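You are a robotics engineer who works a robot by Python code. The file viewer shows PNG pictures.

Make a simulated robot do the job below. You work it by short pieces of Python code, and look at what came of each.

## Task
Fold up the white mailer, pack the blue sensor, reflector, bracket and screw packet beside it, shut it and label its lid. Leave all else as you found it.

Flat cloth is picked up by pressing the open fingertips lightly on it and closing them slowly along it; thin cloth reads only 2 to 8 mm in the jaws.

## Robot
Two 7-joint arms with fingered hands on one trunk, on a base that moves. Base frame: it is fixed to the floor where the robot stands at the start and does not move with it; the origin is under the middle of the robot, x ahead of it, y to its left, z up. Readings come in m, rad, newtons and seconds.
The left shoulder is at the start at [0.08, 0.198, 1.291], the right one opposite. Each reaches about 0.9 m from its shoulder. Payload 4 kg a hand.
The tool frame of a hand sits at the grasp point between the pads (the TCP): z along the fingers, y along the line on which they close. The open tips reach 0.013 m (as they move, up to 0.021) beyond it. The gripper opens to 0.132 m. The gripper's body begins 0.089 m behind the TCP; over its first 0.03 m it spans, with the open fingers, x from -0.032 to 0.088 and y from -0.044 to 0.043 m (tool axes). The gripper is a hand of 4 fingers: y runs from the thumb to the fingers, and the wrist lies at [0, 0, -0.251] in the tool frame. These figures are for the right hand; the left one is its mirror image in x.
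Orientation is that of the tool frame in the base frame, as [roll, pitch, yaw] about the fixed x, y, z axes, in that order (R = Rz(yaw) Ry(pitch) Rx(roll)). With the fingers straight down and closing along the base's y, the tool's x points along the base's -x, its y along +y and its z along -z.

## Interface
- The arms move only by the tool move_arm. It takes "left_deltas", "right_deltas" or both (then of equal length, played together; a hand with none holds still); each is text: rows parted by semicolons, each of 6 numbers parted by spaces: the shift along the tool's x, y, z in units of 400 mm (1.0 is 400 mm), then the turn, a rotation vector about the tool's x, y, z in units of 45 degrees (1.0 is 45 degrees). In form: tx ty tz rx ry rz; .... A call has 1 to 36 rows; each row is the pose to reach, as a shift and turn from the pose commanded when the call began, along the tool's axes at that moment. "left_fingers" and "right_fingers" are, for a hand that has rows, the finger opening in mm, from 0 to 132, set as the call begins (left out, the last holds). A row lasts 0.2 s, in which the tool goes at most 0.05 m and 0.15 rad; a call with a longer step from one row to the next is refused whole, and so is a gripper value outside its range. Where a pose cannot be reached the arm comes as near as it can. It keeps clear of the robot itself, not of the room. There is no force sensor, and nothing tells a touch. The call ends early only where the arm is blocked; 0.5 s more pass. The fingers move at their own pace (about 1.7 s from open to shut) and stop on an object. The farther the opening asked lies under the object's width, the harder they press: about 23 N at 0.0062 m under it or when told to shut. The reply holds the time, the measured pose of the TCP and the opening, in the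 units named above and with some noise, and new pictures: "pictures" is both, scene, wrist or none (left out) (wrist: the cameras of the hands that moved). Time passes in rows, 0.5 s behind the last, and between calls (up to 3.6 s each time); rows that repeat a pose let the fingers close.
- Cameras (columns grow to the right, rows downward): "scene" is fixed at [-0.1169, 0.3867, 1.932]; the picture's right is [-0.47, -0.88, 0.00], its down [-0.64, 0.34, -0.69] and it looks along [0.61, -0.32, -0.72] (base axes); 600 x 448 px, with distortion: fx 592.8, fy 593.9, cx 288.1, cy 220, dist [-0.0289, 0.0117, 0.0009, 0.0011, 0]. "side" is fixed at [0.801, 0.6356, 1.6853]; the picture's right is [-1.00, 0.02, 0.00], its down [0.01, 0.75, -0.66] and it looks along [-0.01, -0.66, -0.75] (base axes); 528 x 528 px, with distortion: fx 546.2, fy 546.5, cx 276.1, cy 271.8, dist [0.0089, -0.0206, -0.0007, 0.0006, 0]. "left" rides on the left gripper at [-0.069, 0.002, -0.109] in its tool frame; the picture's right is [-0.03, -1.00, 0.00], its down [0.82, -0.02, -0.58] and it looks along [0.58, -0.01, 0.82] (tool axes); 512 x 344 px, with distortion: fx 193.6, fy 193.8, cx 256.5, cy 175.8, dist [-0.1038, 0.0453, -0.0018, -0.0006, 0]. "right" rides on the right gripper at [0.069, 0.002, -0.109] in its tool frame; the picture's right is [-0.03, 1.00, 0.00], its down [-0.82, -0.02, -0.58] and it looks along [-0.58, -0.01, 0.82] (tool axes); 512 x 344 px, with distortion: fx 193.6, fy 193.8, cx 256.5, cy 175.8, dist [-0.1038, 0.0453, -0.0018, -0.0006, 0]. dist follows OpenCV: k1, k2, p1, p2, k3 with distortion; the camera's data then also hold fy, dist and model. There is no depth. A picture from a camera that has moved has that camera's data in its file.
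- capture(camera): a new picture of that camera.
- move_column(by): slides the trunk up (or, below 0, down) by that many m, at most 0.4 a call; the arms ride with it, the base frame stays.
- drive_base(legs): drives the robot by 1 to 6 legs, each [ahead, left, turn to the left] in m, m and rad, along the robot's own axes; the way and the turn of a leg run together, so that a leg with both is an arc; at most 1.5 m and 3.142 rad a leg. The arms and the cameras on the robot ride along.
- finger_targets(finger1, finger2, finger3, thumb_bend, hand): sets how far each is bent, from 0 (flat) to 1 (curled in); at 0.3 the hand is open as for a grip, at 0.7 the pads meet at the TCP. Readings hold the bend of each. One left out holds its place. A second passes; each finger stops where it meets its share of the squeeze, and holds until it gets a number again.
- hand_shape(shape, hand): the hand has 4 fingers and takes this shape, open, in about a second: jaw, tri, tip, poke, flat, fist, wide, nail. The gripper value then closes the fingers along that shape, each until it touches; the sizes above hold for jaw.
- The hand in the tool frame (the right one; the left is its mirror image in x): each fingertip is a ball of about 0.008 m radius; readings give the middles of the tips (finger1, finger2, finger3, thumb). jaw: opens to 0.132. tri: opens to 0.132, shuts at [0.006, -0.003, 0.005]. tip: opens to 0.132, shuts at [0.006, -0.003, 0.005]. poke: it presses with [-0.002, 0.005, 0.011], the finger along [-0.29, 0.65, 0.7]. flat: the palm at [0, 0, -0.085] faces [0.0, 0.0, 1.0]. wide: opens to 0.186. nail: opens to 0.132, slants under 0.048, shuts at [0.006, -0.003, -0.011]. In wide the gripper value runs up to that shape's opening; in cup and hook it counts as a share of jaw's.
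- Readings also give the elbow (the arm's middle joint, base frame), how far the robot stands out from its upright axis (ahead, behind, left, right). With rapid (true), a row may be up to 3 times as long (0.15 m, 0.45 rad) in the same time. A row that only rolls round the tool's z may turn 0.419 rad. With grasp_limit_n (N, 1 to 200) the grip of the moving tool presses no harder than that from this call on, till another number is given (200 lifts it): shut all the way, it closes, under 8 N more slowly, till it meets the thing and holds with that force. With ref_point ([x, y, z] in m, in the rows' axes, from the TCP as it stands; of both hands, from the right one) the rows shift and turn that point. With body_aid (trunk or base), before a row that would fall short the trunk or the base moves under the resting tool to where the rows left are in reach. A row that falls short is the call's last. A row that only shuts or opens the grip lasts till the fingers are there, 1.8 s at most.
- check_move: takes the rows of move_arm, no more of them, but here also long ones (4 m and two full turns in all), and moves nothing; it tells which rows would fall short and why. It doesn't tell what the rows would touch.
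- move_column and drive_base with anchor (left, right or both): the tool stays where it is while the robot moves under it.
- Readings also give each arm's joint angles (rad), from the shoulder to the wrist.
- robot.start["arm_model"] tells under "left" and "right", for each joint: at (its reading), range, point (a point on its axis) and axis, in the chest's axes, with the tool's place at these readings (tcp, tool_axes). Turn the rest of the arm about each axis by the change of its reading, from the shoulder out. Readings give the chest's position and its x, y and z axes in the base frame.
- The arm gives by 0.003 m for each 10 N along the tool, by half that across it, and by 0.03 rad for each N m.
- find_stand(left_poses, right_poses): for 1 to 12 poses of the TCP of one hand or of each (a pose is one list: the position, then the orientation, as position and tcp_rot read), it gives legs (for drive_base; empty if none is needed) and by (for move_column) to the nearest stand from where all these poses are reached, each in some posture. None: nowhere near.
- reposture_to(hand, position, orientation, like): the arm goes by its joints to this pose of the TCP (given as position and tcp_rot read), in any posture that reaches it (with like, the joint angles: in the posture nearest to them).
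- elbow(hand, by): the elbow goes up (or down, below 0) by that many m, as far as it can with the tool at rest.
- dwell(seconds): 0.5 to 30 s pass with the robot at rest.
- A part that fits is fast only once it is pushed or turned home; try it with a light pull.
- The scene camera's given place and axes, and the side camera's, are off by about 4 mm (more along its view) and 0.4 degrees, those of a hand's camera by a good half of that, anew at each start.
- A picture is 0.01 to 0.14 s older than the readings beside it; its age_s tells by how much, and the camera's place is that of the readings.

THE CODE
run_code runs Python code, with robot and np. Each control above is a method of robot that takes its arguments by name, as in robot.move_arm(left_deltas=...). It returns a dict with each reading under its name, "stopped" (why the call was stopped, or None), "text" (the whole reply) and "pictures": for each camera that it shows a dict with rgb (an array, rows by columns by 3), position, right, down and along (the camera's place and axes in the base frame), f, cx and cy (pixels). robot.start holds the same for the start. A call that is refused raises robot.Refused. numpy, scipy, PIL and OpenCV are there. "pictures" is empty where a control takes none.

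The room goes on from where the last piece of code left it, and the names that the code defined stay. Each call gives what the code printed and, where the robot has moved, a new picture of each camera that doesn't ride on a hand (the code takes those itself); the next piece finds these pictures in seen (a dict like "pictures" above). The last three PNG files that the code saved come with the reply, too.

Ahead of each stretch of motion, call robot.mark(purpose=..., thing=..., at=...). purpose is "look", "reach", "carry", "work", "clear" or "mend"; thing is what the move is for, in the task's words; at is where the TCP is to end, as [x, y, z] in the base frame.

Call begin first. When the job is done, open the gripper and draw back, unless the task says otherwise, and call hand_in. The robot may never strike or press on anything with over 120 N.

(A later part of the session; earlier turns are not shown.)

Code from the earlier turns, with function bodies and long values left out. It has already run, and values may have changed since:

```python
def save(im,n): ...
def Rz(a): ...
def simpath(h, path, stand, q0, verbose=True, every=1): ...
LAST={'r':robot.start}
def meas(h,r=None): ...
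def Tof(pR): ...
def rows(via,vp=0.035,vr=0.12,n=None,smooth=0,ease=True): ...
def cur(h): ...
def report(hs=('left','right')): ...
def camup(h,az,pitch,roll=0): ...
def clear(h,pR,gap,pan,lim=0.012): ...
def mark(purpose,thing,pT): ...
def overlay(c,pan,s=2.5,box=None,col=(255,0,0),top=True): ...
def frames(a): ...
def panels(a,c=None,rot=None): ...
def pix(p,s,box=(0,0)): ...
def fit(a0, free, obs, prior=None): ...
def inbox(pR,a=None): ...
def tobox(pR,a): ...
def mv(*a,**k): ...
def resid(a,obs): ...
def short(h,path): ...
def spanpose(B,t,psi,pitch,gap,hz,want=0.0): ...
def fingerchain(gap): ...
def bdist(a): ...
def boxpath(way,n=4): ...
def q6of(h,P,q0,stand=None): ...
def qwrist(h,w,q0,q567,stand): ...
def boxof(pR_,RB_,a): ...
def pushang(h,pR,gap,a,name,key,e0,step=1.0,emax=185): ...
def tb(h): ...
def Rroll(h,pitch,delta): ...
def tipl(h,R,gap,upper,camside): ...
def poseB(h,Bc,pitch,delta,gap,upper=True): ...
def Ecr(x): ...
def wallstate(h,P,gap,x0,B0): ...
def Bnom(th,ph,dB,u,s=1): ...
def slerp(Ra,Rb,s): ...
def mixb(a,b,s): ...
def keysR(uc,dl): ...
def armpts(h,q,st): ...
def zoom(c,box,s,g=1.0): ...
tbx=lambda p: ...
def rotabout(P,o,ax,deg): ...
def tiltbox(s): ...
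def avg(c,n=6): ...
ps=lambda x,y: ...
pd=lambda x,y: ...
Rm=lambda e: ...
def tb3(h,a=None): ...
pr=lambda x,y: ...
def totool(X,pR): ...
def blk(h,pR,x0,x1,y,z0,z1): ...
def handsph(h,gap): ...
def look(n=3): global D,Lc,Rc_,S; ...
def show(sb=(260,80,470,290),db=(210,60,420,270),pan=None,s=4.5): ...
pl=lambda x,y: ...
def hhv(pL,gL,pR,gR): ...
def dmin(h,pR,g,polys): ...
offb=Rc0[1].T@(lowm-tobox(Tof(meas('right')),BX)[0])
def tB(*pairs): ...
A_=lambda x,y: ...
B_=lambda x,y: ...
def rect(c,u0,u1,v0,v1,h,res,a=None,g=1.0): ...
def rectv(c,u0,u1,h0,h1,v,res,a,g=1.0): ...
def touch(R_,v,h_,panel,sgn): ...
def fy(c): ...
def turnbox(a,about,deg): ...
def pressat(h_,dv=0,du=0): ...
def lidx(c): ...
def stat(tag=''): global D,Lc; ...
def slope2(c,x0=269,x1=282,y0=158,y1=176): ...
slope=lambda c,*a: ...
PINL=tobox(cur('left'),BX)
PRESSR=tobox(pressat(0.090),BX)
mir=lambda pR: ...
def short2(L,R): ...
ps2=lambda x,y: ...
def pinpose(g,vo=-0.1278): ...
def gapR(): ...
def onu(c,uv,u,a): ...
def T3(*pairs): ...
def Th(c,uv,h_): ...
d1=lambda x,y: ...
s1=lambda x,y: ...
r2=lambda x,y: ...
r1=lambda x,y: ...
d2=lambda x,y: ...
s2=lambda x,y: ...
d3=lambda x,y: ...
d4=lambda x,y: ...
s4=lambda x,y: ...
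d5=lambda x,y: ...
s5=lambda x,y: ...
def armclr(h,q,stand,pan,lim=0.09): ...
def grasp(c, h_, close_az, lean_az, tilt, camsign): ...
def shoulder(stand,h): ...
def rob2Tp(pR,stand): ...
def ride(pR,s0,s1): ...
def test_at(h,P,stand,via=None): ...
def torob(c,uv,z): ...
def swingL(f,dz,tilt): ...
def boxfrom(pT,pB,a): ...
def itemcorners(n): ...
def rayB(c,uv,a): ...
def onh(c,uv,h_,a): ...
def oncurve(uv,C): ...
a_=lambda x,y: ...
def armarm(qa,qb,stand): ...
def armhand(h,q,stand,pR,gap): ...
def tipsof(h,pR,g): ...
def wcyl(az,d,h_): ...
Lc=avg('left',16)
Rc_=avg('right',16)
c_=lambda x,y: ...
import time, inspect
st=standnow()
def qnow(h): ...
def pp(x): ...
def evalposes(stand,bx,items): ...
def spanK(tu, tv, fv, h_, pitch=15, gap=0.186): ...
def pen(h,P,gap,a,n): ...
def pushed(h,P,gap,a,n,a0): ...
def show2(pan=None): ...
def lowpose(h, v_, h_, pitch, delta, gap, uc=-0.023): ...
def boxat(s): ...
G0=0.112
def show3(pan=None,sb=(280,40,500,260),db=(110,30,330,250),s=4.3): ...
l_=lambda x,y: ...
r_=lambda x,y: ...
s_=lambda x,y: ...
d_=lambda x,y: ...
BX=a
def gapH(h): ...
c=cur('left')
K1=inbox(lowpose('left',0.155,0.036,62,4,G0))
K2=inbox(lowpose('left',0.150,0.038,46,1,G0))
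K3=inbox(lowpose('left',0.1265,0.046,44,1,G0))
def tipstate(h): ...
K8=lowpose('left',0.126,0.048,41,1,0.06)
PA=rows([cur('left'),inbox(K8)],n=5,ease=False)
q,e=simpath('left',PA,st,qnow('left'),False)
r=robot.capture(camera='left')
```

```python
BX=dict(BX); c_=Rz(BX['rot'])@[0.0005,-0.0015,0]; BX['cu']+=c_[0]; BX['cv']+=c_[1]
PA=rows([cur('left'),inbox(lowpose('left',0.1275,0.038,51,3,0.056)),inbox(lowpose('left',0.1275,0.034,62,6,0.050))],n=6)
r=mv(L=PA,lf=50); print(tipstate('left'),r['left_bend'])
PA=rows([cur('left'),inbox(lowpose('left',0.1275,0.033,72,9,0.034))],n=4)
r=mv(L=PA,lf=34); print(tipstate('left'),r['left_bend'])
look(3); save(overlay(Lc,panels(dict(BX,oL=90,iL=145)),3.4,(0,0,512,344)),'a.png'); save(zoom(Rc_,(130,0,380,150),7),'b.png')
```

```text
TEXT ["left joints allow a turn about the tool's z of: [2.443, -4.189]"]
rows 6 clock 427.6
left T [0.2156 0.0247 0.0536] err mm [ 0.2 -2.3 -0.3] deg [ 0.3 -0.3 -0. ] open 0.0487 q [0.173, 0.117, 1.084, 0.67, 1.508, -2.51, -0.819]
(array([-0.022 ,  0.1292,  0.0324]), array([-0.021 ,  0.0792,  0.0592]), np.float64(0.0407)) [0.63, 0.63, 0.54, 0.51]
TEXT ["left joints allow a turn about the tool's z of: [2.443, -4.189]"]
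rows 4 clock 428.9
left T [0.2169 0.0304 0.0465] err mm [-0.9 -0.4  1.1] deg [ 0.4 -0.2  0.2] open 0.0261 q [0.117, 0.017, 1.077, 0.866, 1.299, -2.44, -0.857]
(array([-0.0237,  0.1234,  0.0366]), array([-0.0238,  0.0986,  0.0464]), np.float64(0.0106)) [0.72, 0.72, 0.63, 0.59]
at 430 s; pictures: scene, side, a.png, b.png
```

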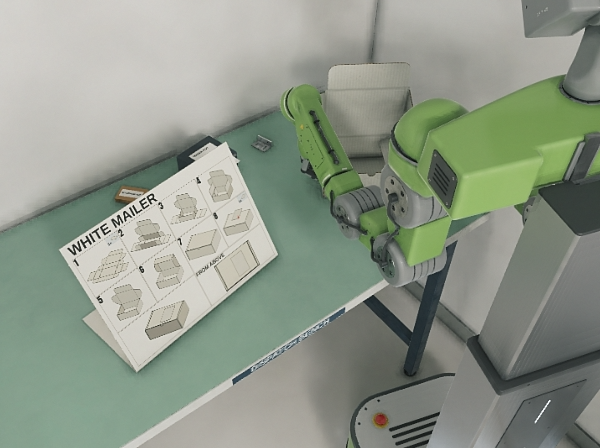

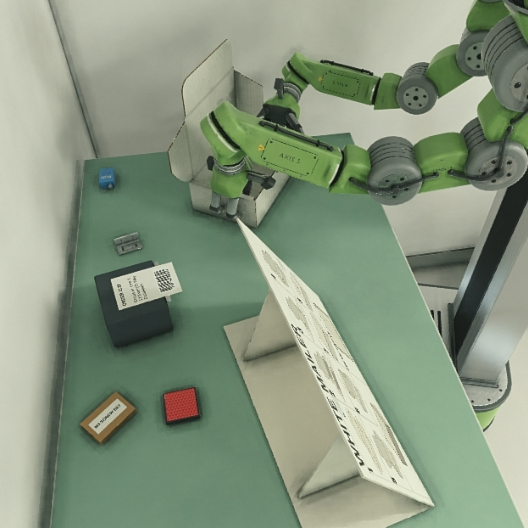

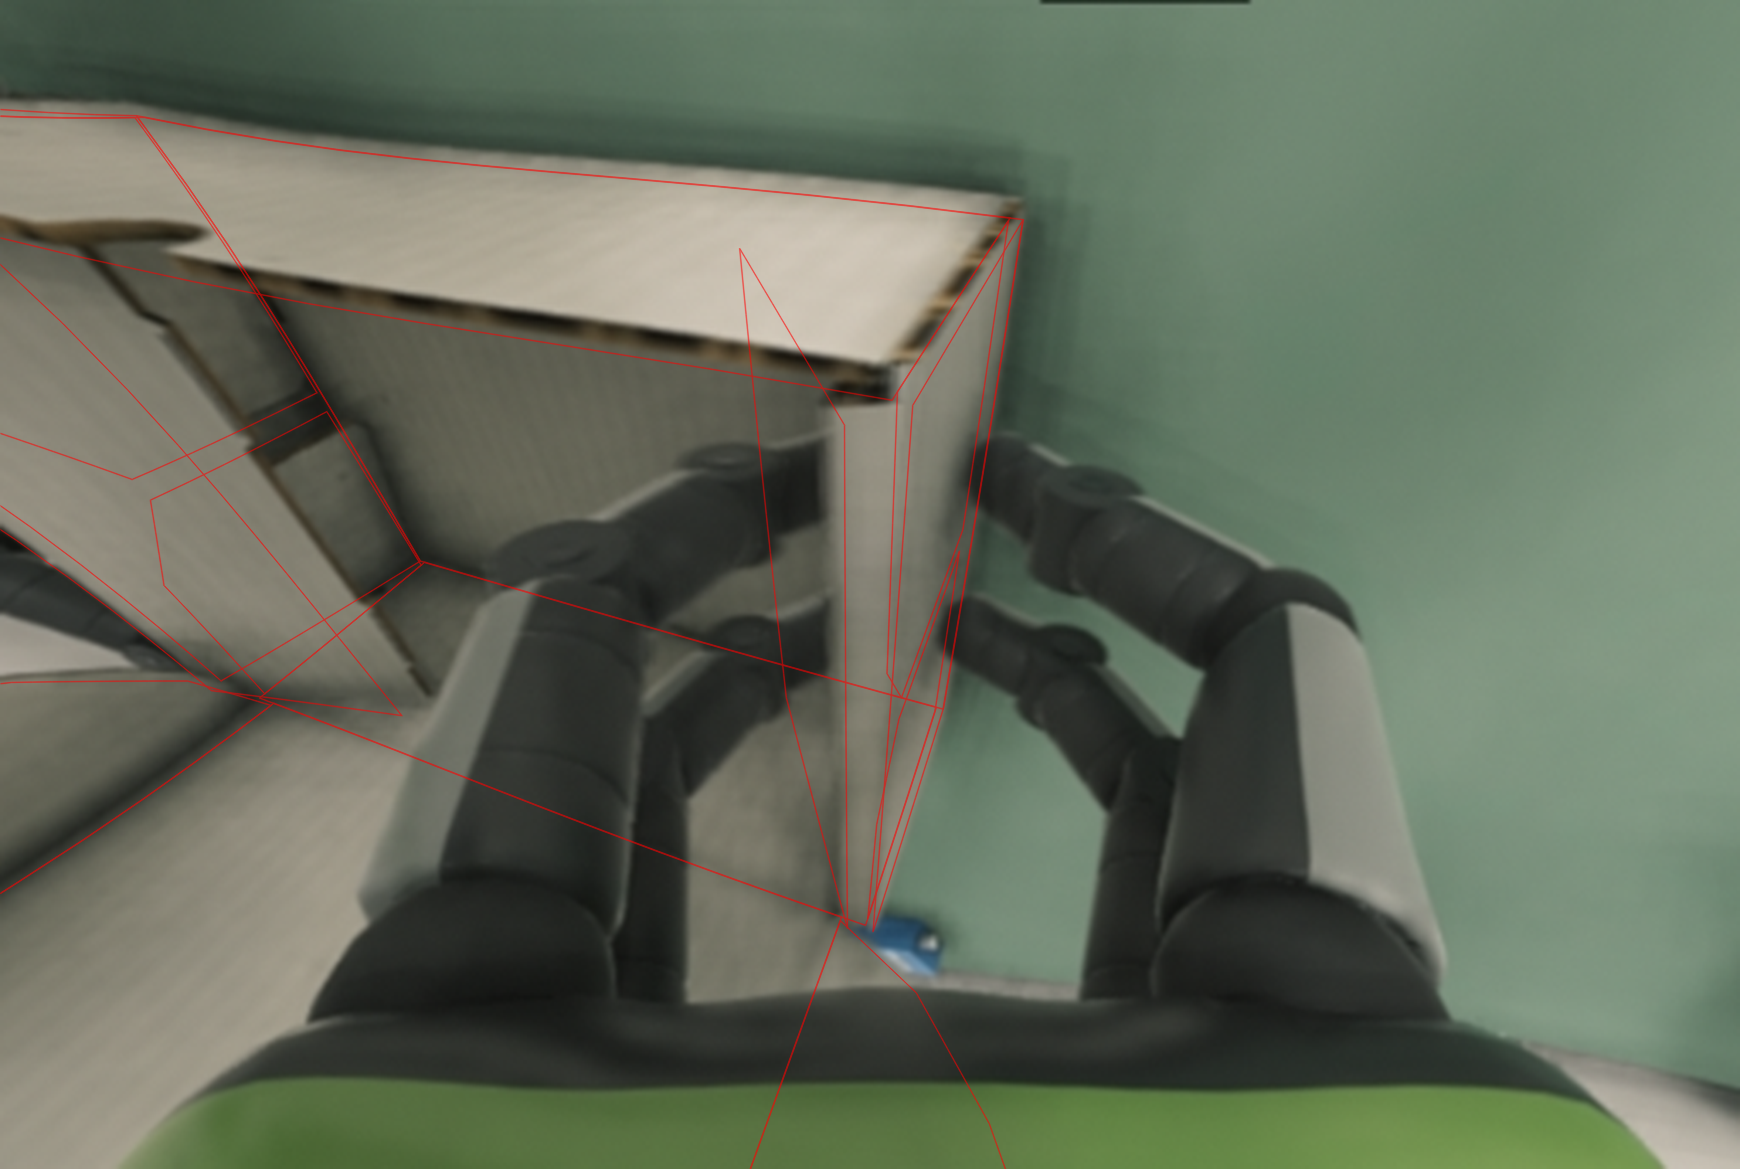

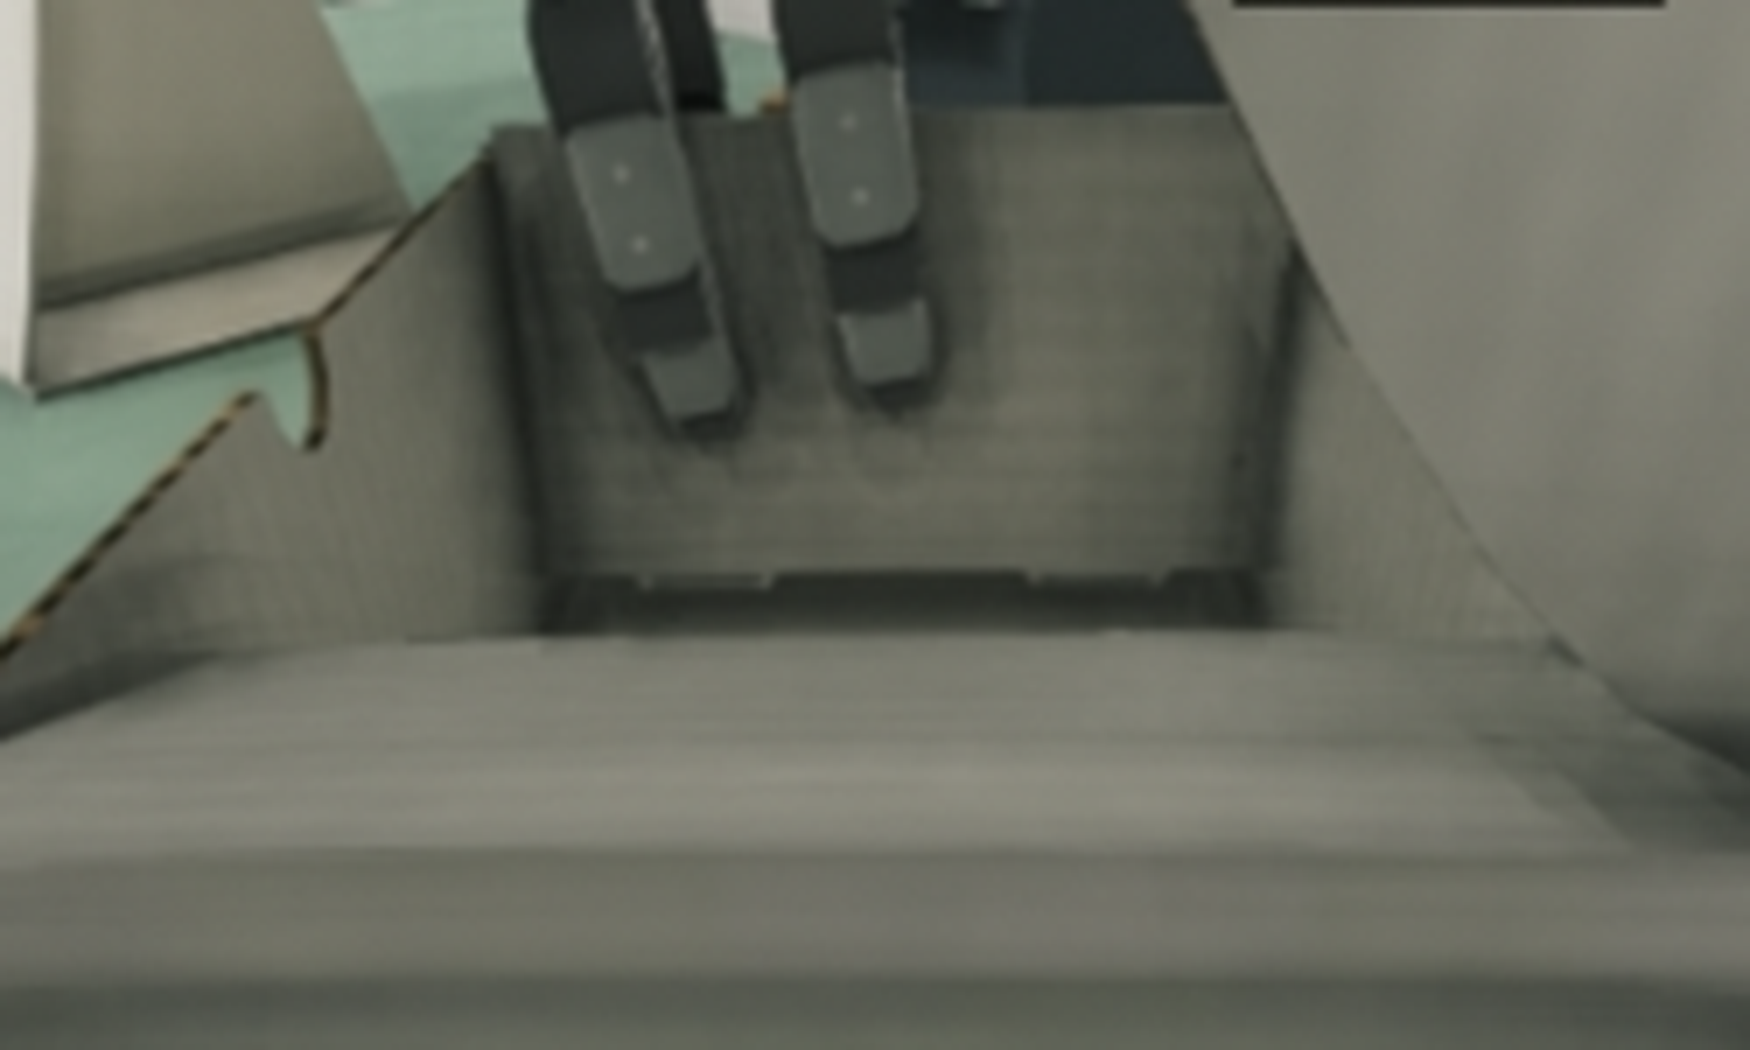

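```python
P=(PINL[0]+[0,0.001,0.001],PINL[1])
PA=rows([cur('left'),inbox(P)],n=5)
r=mv(L=PA,lf=0); print(tipstate('left'),r['left_bend'],r['right_opening'])
look(4); save(overlay(Lc,panels(dict(BX,oL=90,iL=180)),3.4,(0,0,512,344)),'a.png'); save(zoom(Rc_,(180,0,330,110),12),'b.png')
```

```text
TEXT ["left joints allow a turn about the tool's z of: [2.269, -4.189]"]
rows 5 clock 430.9
left T [0.2202 0.0338 0.0402] err mm [-0.6 -4.2  3.3] deg [ 0.2  0.2 -0. ] open 0.0225 q [-0.005, -0.105, 1.019, 1.14, 0.925, -2.3, -0.908]
(array([-0.0228,  0.1254,  0.0377]), array([-0.0236,  0.1071,  0.0404]), np.float64(0.0024)) [0.74, 0.73, 0.66, 0.61] 0.1677
at 431 s; pictures: scene, side, a.png, b.png
```

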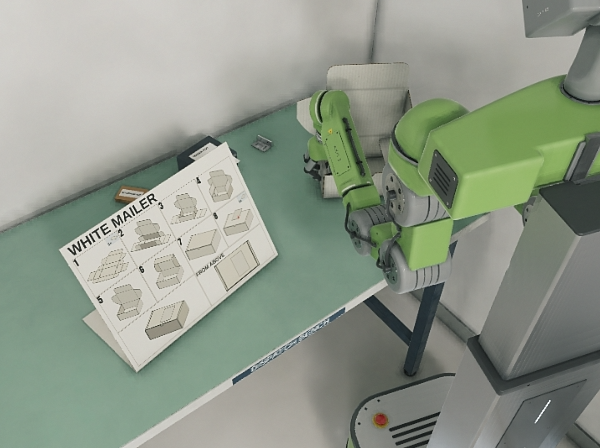

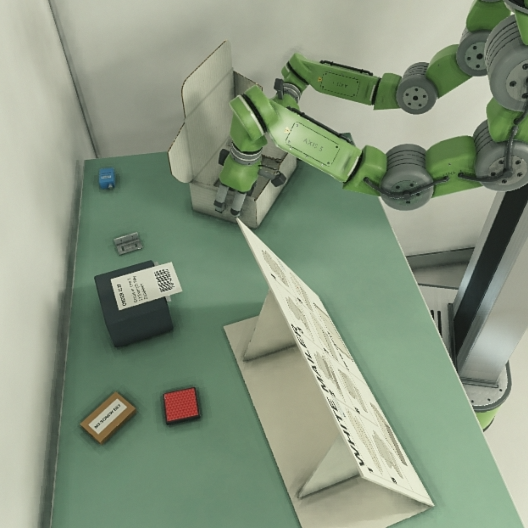

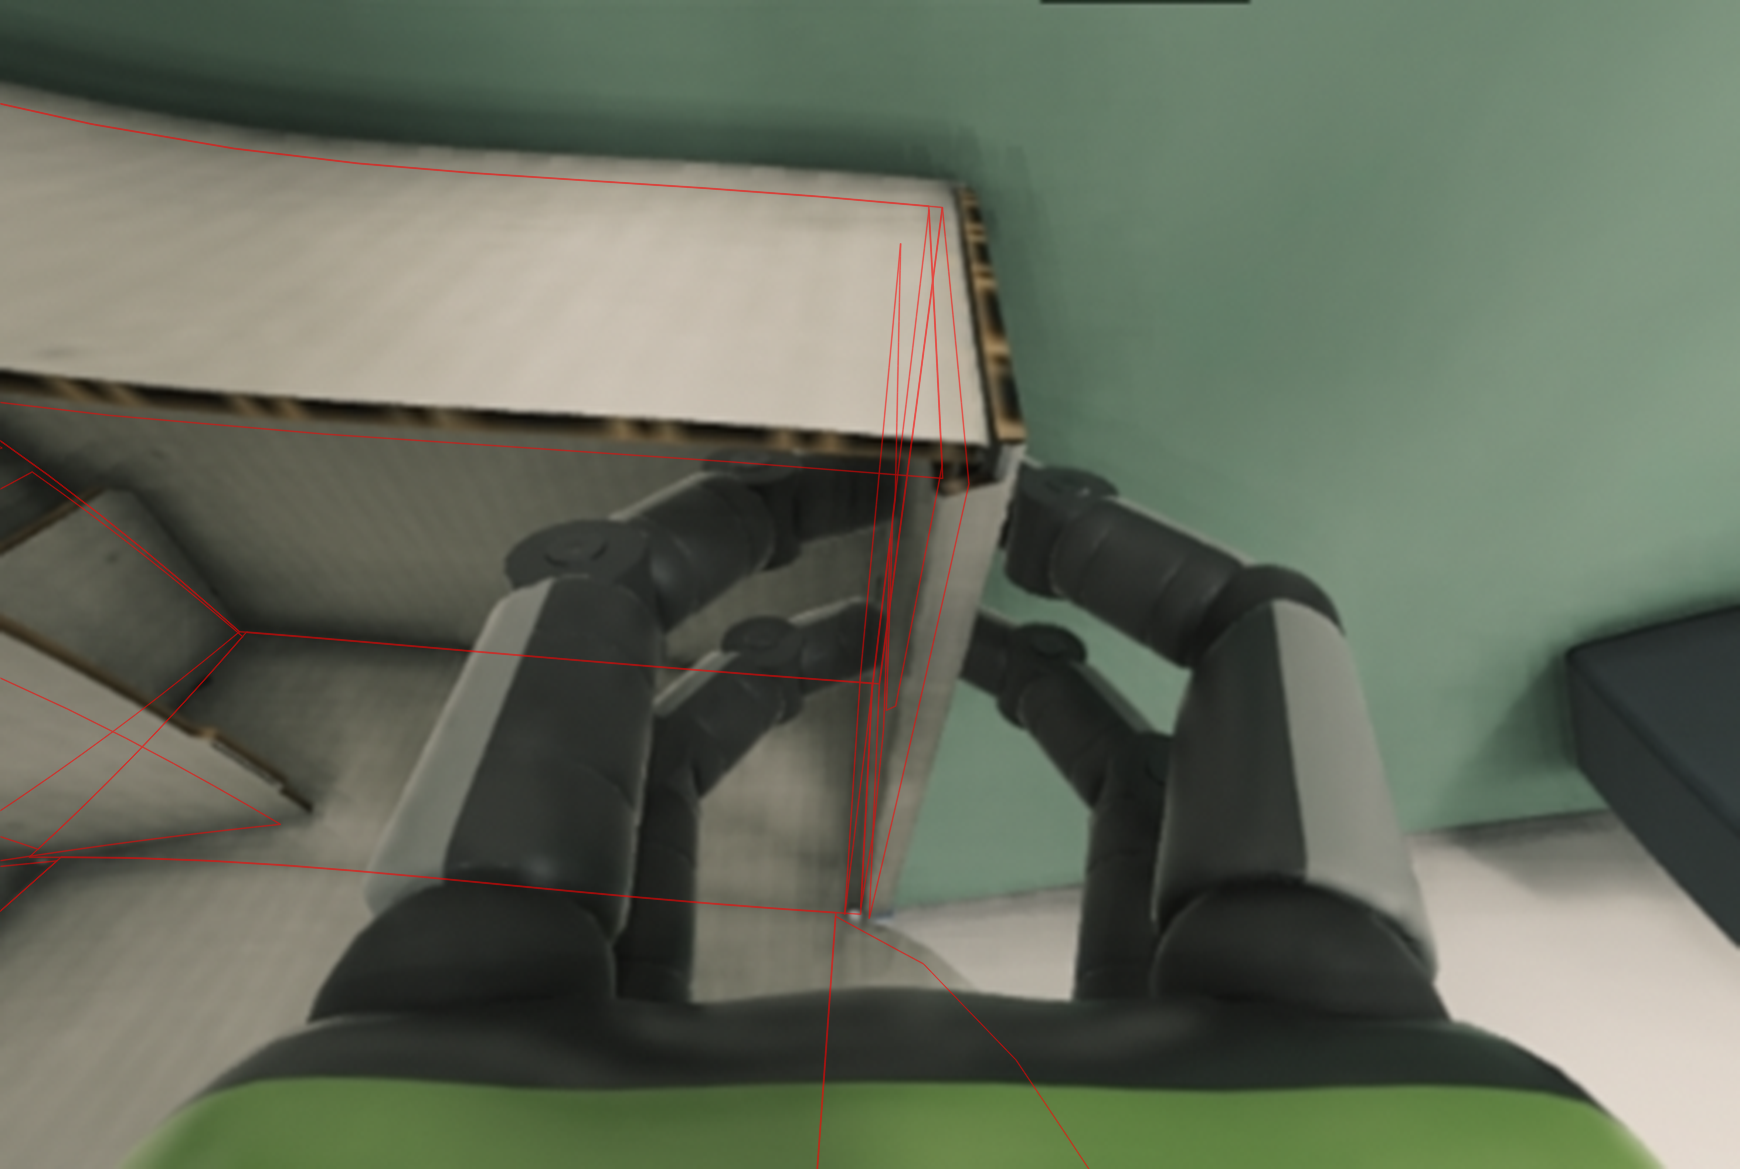

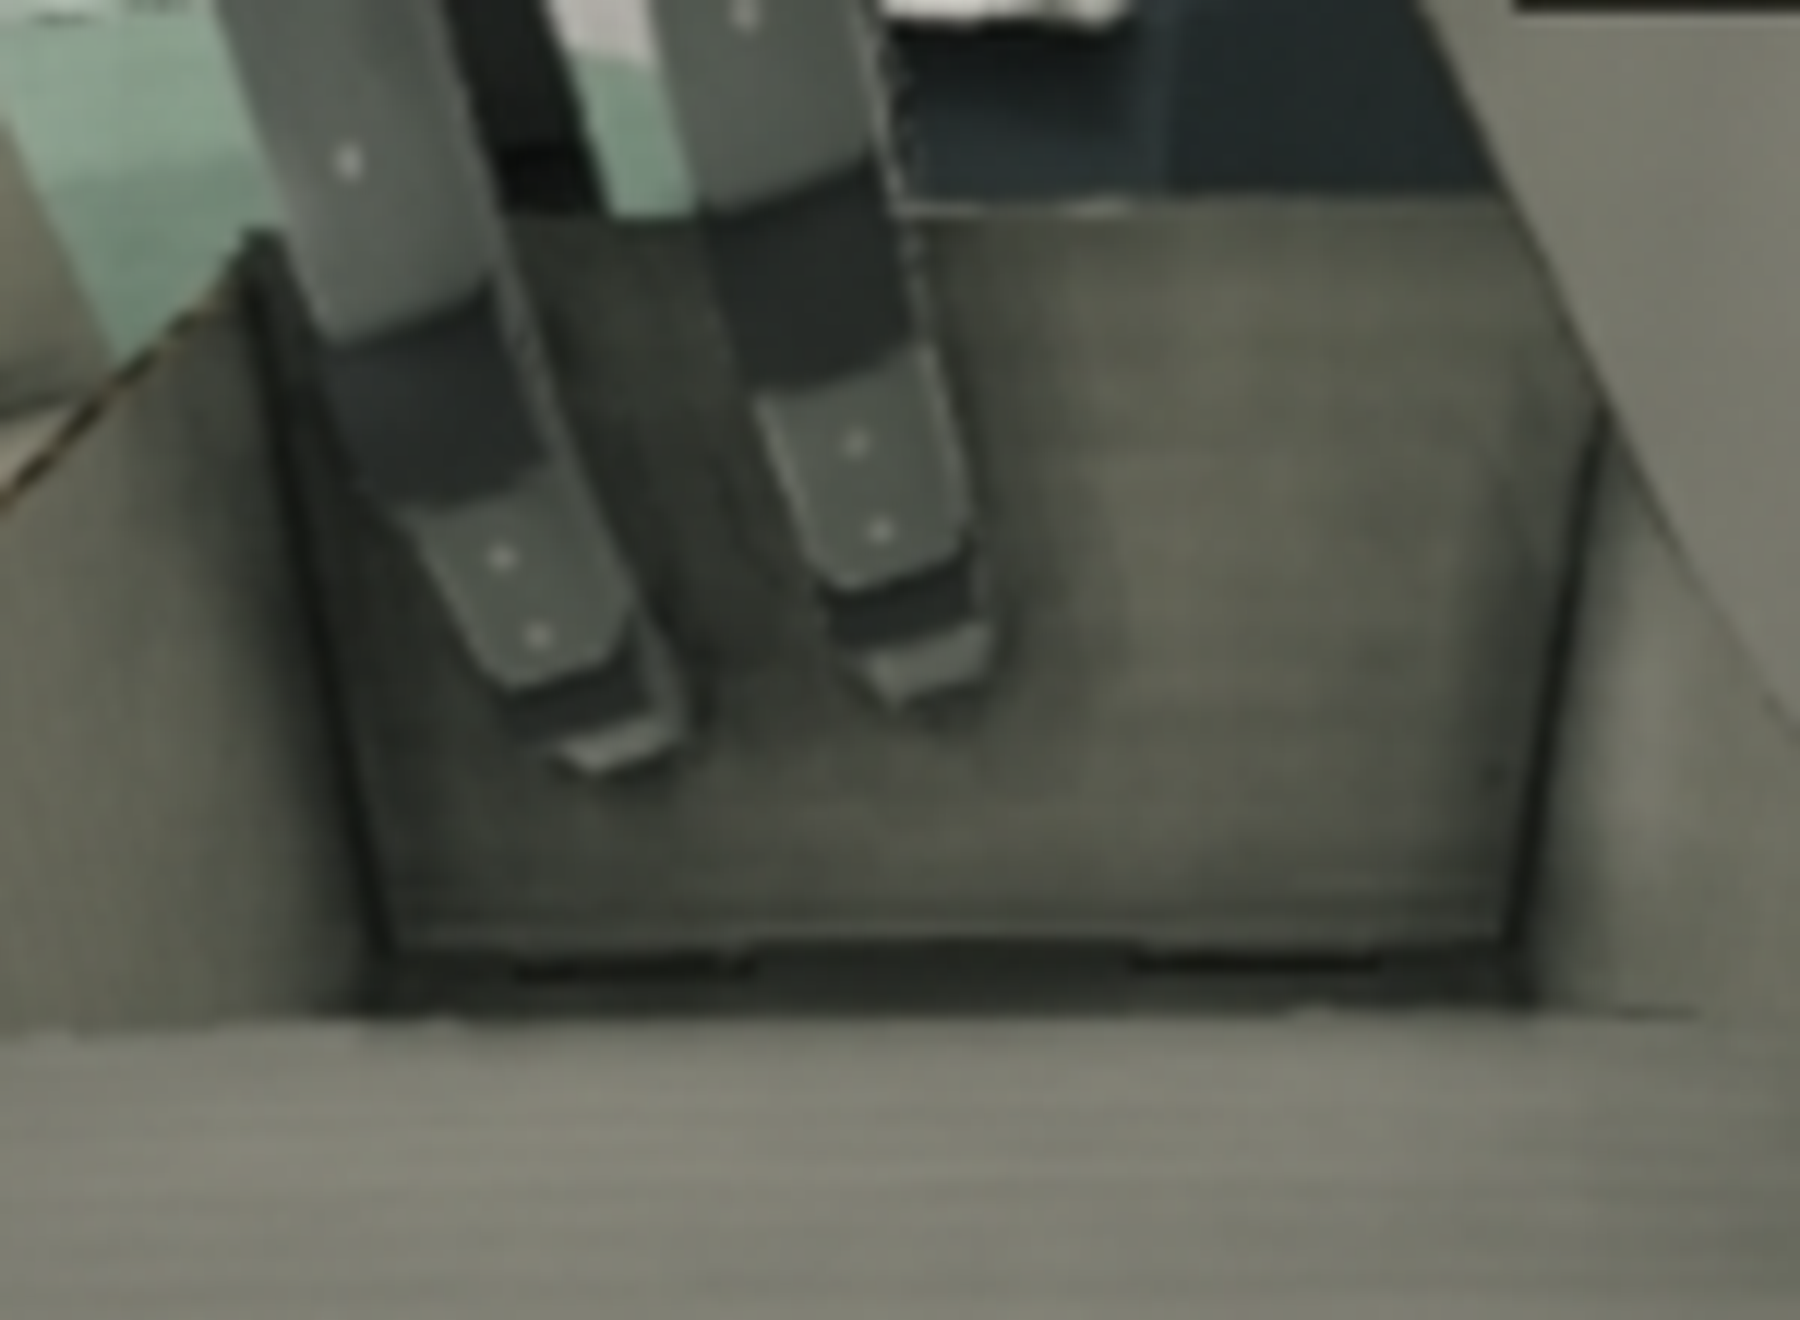

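```python
l_=lambda x,y:pix((x,y),3.4)
obs=[(Lc,l_(992,445),'F',(-0.156,0.1155,-0.00125)),(Lc,l_(955,183),'F',(-0.078,0.1155,-0.00125)),(Lc,l_(100,378),'F',(-0.156,0.1,-0.00125),(-0.156,-0.1,-0.00125)),(Lc,l_(400,143),'F',(-0.078,0.1,-0.00125),(-0.078,-0.1,-0.00125)),
(Lc,l_(1027,441),'oL',(-0.0775,0.197,-0.00125)),(Lc,l_(893,915),'oL',(0.0775,0.197,-0.00125)),(Lc,l_(240,632),'base',(0.0763,-0.1137,0.001))]
a=fit(dict(BX,oL=90,iL=180),['cu','cv','rot','F','oL'],obs); print(resid(a,obs)); print(Rz(-BX['rot'])@[a['cu']-BX['cu'],a['cv']-BX['cv'],0])
print(np.round(offb,4),pp(PRESSR),pp(tobox(cur('left'),BX)),pp(tobox(Tof(meas('left')),BX)))
```

```text
{'cu': (0.1754, 0.0008), 'cv': (-0.0641, 0.0009), 'rot': (-35.2675, 0.3153), 'F': (90.6686, 0.9696), 'oL': (89.1987, 0.9263)} rms 0.54 max 1.77
[('F', (-0.156, 0.1155, -0.00125), np.float64(0.5)), ('F', (-0.078, 0.1155, -0.00125), np.float64(0.9)), ('F', (-0.156, 0.1, -0.00125), np.float64(0.0)), ('F', (-0.078, 0.1, -0.00125), np.float64(0.8)), ('oL', (-0.0775, 0.197, -0.00125), np.float64(1.6)), ('oL', (0.0775, 0.197, -0.00125), np.float64(0.8)), ('base', (0.0763, -0.1137, 0.001), np.float64(2.7))]
[-0.0035  0.0032  0.    ]
[ 0.0006 -0.0037  0.0053] ([0.0355, 0.1098, 0.0964], 'x', [-0.99, 0.1, 0.0], 'y', [0.07, 0.7, 0.71], 'z', [0.07, 0.7, -0.71]) ([-0.0255, 0.1127, 0.0369], 'x', [0.97, 0.05, 0.24], 'y', [0.04, -1.0, 0.03], 'z', [0.24, -0.02, -0.97]) ([-0.0236, 0.109, 0.0402], 'x', [0.97, 0.05, 0.24], 'y', [0.04, -1.0, 0.03], 'z', [0.24, -0.02, -0.97])
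at 431 s; pictures: none, as the robot has not moved
```

```python
c_=Rz(BX['rot'])@[-0.003,0.0026,0]; BX=dict(BX,cu=BX['cu']+c_[0],cv=BX['cv']+c_[1],oL=90,iL=180)
cb=tobox(cur('right'),BX); print(pp(cb))
Rf=PRESSR[1]
def pressB(h,h_,dv=0,du=0):
    P=(np.array([0.035+du,0.1110+dv,h_])-PRESSR[1]@offb,PRESSR[1]); return P if h=='right' else mir(P)
V=[cb,cb,(np.array([0.004,-0.132,0.066]),camup('right',90,20,0)),(np.array([0.0,-0.150,0.140]),camup('right',88,33,0))]
V2=[V[-1],(np.array([-0.045,-0.135,0.170]),slerp(V[-1][1],Rf,0.5)),(np.array([-0.045,-0.06,0.170]),slerp(V[-1][1],Rf,0.9)),(np.array([0.012,0.035,0.150]),Rf),(np.array([0.031,0.088,0.122]),Rf),pressB('right',0.100)]
P1=[cur('right')]*2+rows([inbox(x) for x in V[1:]],vp=0.022,vr=0.1,smooth=1)
P2=rows([inbox(x) for x in V2],vp=0.028,vr=0.13,smooth=1)
pan=panels(dict(BX,oR=47,iR=100,B=87,F=86,lid=-1)); qR=qnow('right'); qL=qnow('left'); Lh=cur('left')
for i,P in enumerate(P1+P2):
    qR,e=simpath('right',[P],st,qR,False); g=0.186 if i<len(P1) else max(0,0.186-(i-len(P1))*0.012)
    print(i,np.round(tobox(P,BX)[0],3),'e%.3f'%e,np.round(qR,1),clear('right',P,g,pan,0.012),armclr('right',qR,st,pan,0.085),'hh %.3f'%hhv(Lh,0.009,P,g),armhand('left',qL,st,P,g),armhand('right',qR,st,Lh,0.009),armarm(qL,qR,st))
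print(len(P1),len(P2),short('right',P1+P2))
```

```text
([0.004, -0.1106, 0.0416], 'x', [-0.01, 0.26, 0.97], 'y', [1.0, 0.04, -0.0], 'z', [-0.04, 0.97, -0.26])
0 [ 0.004 -0.111  0.042] e0.000 [ 0.2 -0.1  0.6  1.1  1.9 -1.9  0.7] ['F/dist 8', 'eFR/dist 8', 'oR/fing -7', 'iR/fing -10'] {} hh 0.181 0.268 0.35 0.392
1 [ 0.004 -0.111  0.042] e0.000 [ 0.2 -0.1  0.6  1.1  1.9 -1.9  0.7] ['F/dist 8', 'eFR/dist 8', 'oR/fing -7', 'iR/fing -10'] {} hh 0.181 0.268 0.35 0.392
2 [ 0.004 -0.117  0.049] e0.000 [ 0.2 -0.1  0.6  1.2  1.9 -1.9  0.7] ['F/tip 10', 'eFR/tip 10', 'oR/fing -7', 'iR/fing -8'] {} hh 0.185 0.268 0.356 0.391
3 [ 0.004 -0.13   0.064] e0.000 [ 0.2 -0.1  0.7  1.2  1.9 -2.   0.8] ['oR/fing -6', 'iR/fing -5'] {'wall': 0.083} hh 0.194 0.267 0.367 0.39
4 [ 0.003 -0.136  0.083] e0.000 [ 0.2 -0.2  0.7  1.3  1.9 -2.   1. ] ['iR/fing 7'] {'wall': 0.084} hh 0.199 0.261 0.372 0.389
5 [ 0.002 -0.141  0.103] e0.000 [ 0.2 -0.2  0.8  1.3  1.8 -2.1  1.1] [] {} hh 0.204 0.255 0.375 0.388
6 [ 0.001 -0.146  0.122] e0.000 [ 0.2 -0.2  0.8  1.4  1.8 -2.2  1.2] [] {} hh 0.206 0.25 0.375 0.388
7 [ 0.    -0.149  0.134] e0.000 [ 0.2 -0.2  0.9  1.4  1.8 -2.2  1.3] [] {} hh 0.207 0.248 0.374 0.389
8 [ 0.   -0.15  0.14] e0.000 [ 0.2 -0.2  0.9  1.4  1.8 -2.3  1.3] [] {} hh 0.208 0.247 0.374 0.389
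9 [-0.004 -0.149  0.142] e0.000 [ 0.2 -0.2  0.9  1.4  1.9 -2.3  1.3] [] {} hh 0.211 0.248 0.372 0.389
10 [-0.011 -0.146  0.147] e0.000 [ 0.2 -0.2  0.9  1.5  1.9 -2.3  1.2] [] {} hh 0.213 0.251 0.367 0.389
11 [-0.018 -0.144  0.152] e0.000 [ 0.2 -0.2  0.9  1.5  1.9 -2.4  1.2] ['dR/tip 3'] {} hh 0.206 0.252 0.362 0.39
12 [-0.026 -0.141  0.157] e0.000 [ 0.2 -0.2  0.9  1.5  1.9 -2.4  1.1] ['dR/tip -8'] {} hh 0.190 0.241 0.357 0.39
13 [-0.033 -0.139  0.162] e0.000 [ 0.2 -0.2  0.9  1.5  1.9 -2.4  1. ] ['dR/dist -3'] {} hh 0.177 0.224 0.352 0.39
14 [-0.041 -0.136  0.167] e0.000 [ 0.1 -0.2  0.9  1.6  1.9 -2.5  0.9] ['dR/tip -4'] {} hh 0.168 0.212 0.347 0.389
15 [-0.045 -0.129  0.17 ] e0.000 [ 0.1 -0.2  0.9  1.6  1.9 -2.5  0.9] ['dR/dist -3'] {} hh 0.156 0.198 0.337 0.378
16 [-0.045 -0.114  0.17 ] e0.000 [ 0.  -0.2  0.9  1.6  1.8 -2.4  0.7] ['dR/fing 8'] {} hh 0.138 0.18 0.32 0.361
17 [-0.045 -0.098  0.17 ] e0.000 [-0.  -0.2  0.9  1.6  1.8 -2.4  0.6] [] {} hh 0.122 0.165 0.302 0.344
18 [-0.045 -0.083  0.17 ] e0.000 [-0.1 -0.1  0.9  1.6  1.7 -2.4  0.5] [] {} hh 0.108 0.15 0.285 0.327
19 [-0.045 -0.067  0.17 ] e0.000 [-0.1 -0.1  0.8  1.6  1.6 -2.4  0.4] [] {} hh 0.097 0.138 0.268 0.309
20 [-0.037 -0.047  0.167] e0.000 [-0.2 -0.1  0.8  1.6  1.6 -2.3  0.3] [] {} hh 0.082 0.124 0.247 0.289
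21 [-0.024 -0.024  0.162] e0.000 [-0.2  0.   0.7  1.5  1.5 -2.2  0.2] [] {} hh 0.062 0.112 0.225 0.269
22 [-0.01  -0.001  0.158] e0.000 [-0.2  0.1  0.7  1.5  1.4 -2.2  0.1] ['dR/palm 10'] {} hh 0.043 0.102 0.205 0.249
23 [0.004 0.022 0.153] e0.000 [-0.3  0.2  0.6  1.4  1.3 -2.1  0. ] [] {} hh 0.028 0.092 0.185 0.229
24 [0.015 0.045 0.145] e0.000 [-0.3  0.3  0.6  1.4  1.3 -2.  -0. ] [] {} hh 0.016 0.086 0.166 0.21
25 [0.024 0.067 0.133] e0.000 [-0.3  0.3  0.5  1.3  1.2 -1.9 -0.1] [] {} hh 0.012 0.082 0.147 0.192
26 [0.031 0.09  0.12 ] e0.000 [-0.4  0.4  0.5  1.2  1.1 -1.8 -0.1] [] {'tuck': 0.084} hh 0.013 0.077 0.129 0.173
27 [0.034 0.103 0.111] e0.000 [-0.4  0.4  0.5  1.2  1.1 -1.8 -0.2] [] {'tuck': 0.081, 'dR': 0.079} hh 0.011 0.067 0.119 0.163
28 [0.035 0.11  0.106] e0.000 [-0.4  0.4  0.5  1.1  1.1 -1.7 -0.2] ['oL/tip 10', 'iL/tip 8'] {'tuck': 0.079, 'dR': 0.076} hh 0.011 0.064 0.114 0.157
9 20 every row is in reach
at 431 s; pictures: scene, side
```

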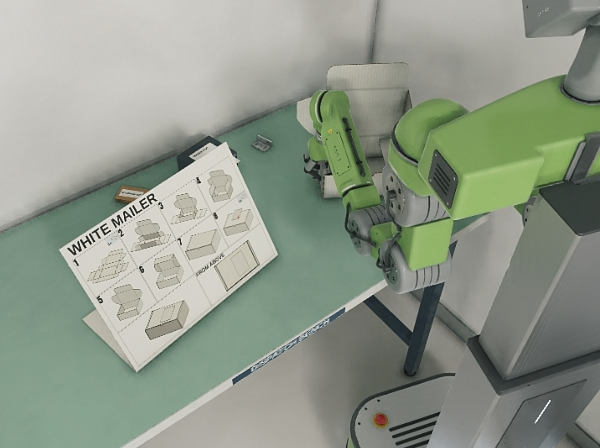

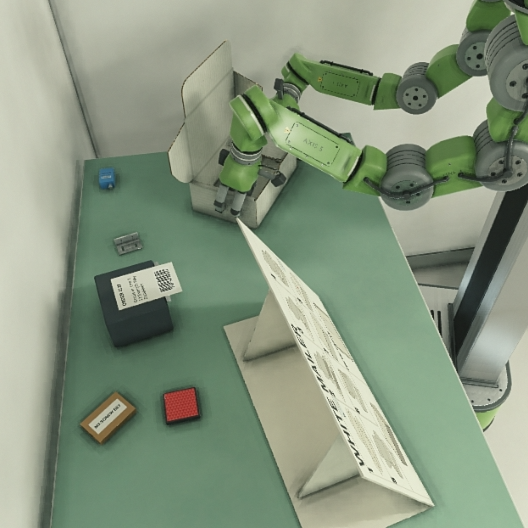

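```python
V=[cb,cb,(np.array([0.004,-0.132,0.066]),camup('right',89,20,0)),(np.array([0.0,-0.152,0.125]),camup('right',86,30,0)),(np.array([-0.03,-0.160,0.148]),camup('right',84,34,0))]
V2=[V[-1],(np.array([-0.075,-0.155,0.165]),slerp(V[-1][1],Rf,0.3)),(np.array([-0.075,-0.115,0.172]),slerp(V[-1][1],Rf,0.7)),(np.array([-0.05,-0.05,0.170]),slerp(V[-1][1],Rf,0.95)),(np.array([-0.016,0.0,0.160]),Rf)]
V3=[V2[-1],(np.array([0.018,0.045,0.147]),Rf),(np.array([0.033,0.088,0.124]),Rf),pressB('right',0.100)]
P1=[cur('right')]*2+rows([inbox(x) for x in V[1:]],vp=0.022,vr=0.1,smooth=1)
P2=rows([inbox(x) for x in V2],vp=0.028,vr=0.13,smooth=1); P3=rows([inbox(x) for x in V3],vp=0.028,smooth=1)
qR=qnow('right')
for i,P in enumerate(P1+P2+P3):
    qR,e=simpath('right',[P],st,qR,False); g=0.186 if i<len(P1) else max(0,0.186-(i-len(P1))*0.010) if i<len(P1+P2) else 0
    if i>3: print(i,np.round(tobox(P,BX)[0],3),'e%.3f'%e,np.round(qR[5],2),clear('right',P,g,pan,0.014),armclr('right',qR,st,pan,0.085),'hh %.3f'%hhv(Lh,0.009,P,g),armhand('left',qL,st,P,g))
print(len(P1),len(P2),short('right',P1+P2+P3))
```

```text
4 [ 0.003 -0.138  0.084] e0.000 -2.01 ['oR/fing 14', 'iR/fing 8'] {} hh 0.198 0.26
5 [ 0.001 -0.145  0.104] e0.000 -2.07 [] {} hh 0.204 0.255
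6 [-0.001 -0.152  0.124] e0.000 -2.15 [] {} hh 0.208 0.251
7 [-0.016 -0.156  0.137] e0.000 -2.21 [] {} hh 0.212 0.243
8 [-0.025 -0.159  0.144] e0.000 -2.25 [] {} hh 0.215 0.239
9 [-0.03  -0.16   0.148] e0.000 -2.27 [] {} hh 0.217 0.237
10 [-0.036 -0.159  0.15 ] e0.000 -2.29 [] {} hh 0.222 0.238
11 [-0.048 -0.158  0.155] e0.000 -2.34 [] {} hh 0.227 0.24
12 [-0.059 -0.157  0.159] e0.000 -2.38 [] {} hh 0.212 0.242
13 [-0.071 -0.155  0.164] e0.000 -2.42 [] {} hh 0.199 0.243
14 [-0.075 -0.15   0.166] e0.000 -2.44 [] {} hh 0.184 0.227
15 [-0.075 -0.142  0.167] e0.000 -2.45 [] {} hh 0.169 0.211
16 [-0.075 -0.134  0.169] e0.000 -2.45 [] {} hh 0.155 0.198
17 [-0.075 -0.126  0.17 ] e0.000 -2.45 [] {} hh 0.144 0.187
18 [-0.075 -0.118  0.171] e0.000 -2.45 [] {} hh 0.135 0.178
19 [-0.071 -0.103  0.172] e0.000 -2.43 [] {} hh 0.121 0.164
20 [-0.063 -0.083  0.171] e0.000 -2.39 [] {} hh 0.103 0.146
21 [-0.055 -0.063  0.17 ] e0.000 -2.35 [] {} hh 0.087 0.129
22 [-0.044 -0.041  0.168] e0.000 -2.3 [] {} hh 0.072 0.113
23 [-0.029 -0.02   0.164] e0.000 -2.23 [] {} hh 0.055 0.1
24 [-0.02  -0.007  0.161] e0.000 -2.19 [] {} hh 0.043 0.095
25 [-0.016 -0.     0.16 ] e0.000 -2.17 [] {} hh 0.039 0.095
26 [-0.009  0.01   0.157] e0.000 -2.13 [] {} hh 0.042 0.099
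27 [0.006 0.03  0.151] e0.000 -2.06 [] {} hh 0.026 0.091
28 [0.02  0.05  0.144] e0.000 -1.98 [] {} hh 0.016 0.087
29 [0.027 0.071 0.133] e0.000 -1.89 [] {} hh 0.014 0.082
30 [0.033 0.092 0.121] e0.000 -1.81 [] {'tuck': 0.082} hh 0.015 0.075
31 [0.035 0.104 0.111] e0.000 -1.75 [] {'tuck': 0.08, 'dR': 0.078} hh 0.012 0.067
32 [0.035 0.11  0.106] e0.000 -1.72 ['eBL/tip 14', 'oL/tip 10', 'iL/tip 8'] {'tuck': 0.079, 'dR': 0.076} hh 0.011 0.064
10 16 every row is in reach
at 431 s; pictures: scene, side
```

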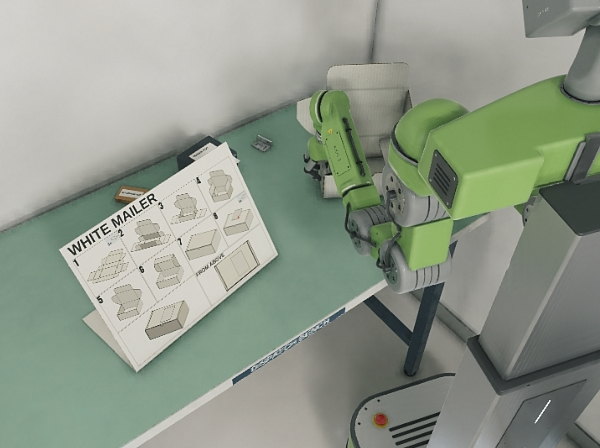

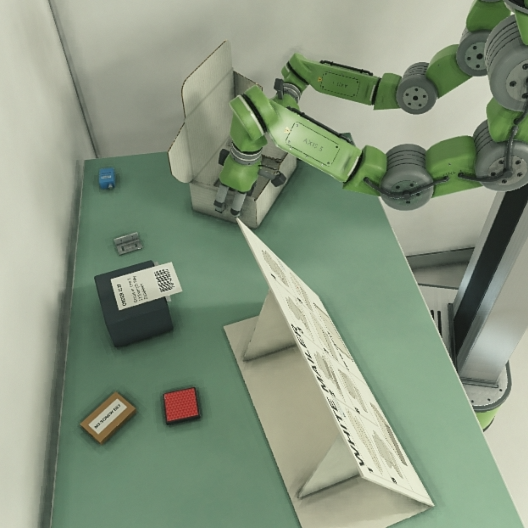

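```python
mark('reach','white mailer: top of the left side wall',inbox(pressB('right',0.09))[0])
ml=Tof(meas('left')); cl=cur('left'); Lt=(np.array([ml[0][0],ml[0][1],cl[0][2]-0.002]),cl[1])
Lp=rows([cl,Lt],n=3)
r=mv(L=Lp,R=P1,rf=186); print(tipstate('left'))
Rc_a=avg('right',2)
r=mv(R=P2,rf=0); print(tipstate('left'))
look(3); pan=panels(dict(BX,oR=47,iR=100,B=87,F=86,lid=-1)); show3(pan); save(overlay(Rc_a,pan,2.5),'c.png')
```

```text
TEXT ["left joints allow a turn about the tool's z of: [2.269, -4.189]", "right joints allow a turn about the tool's z of: [1.92, -4.538]"]
rows 10 clock 433.4
left T [0.2212 0.0323 0.0381] err mm [ 1.  -1.5  3.2] deg [ 0.4 -0.2 -0.1] open 0.0234 q [-0.012, -0.099, 1.012, 1.138, 0.913, -2.292, -0.913]
right T [ 0.0572 -0.1803  0.1467] err mm [-1.1 -2.4 -1.3] deg [-0.  -0.1  0.1] open 0.1849 q [0.237, -0.421, 1.084, 1.484, 1.801, -2.238, 1.349]
(array([-0.018 ,  0.1223,  0.0357]), array([-0.0185,  0.1036,  0.0382]), np.float64(0.0027))
TEXT ["right joints allow a turn about the tool's z of: [3.316, -3.142]"]
rows 16 clock 437.1
right T [ 0.1616 -0.0556  0.1612] err mm [-0.8 -0.   1.2] deg [-0.   0.1  0.2] open 0.0882 q [-0.25, 0.087, 0.716, 1.52, 1.4, -2.192, 0.119]
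(array([-0.0186,  0.123 ,  0.0359]), array([-0.0186,  0.1034,  0.0372]), np.float64(0.0037))
at 438 s; pictures: scene, side, a.png, b.png, c.png
```

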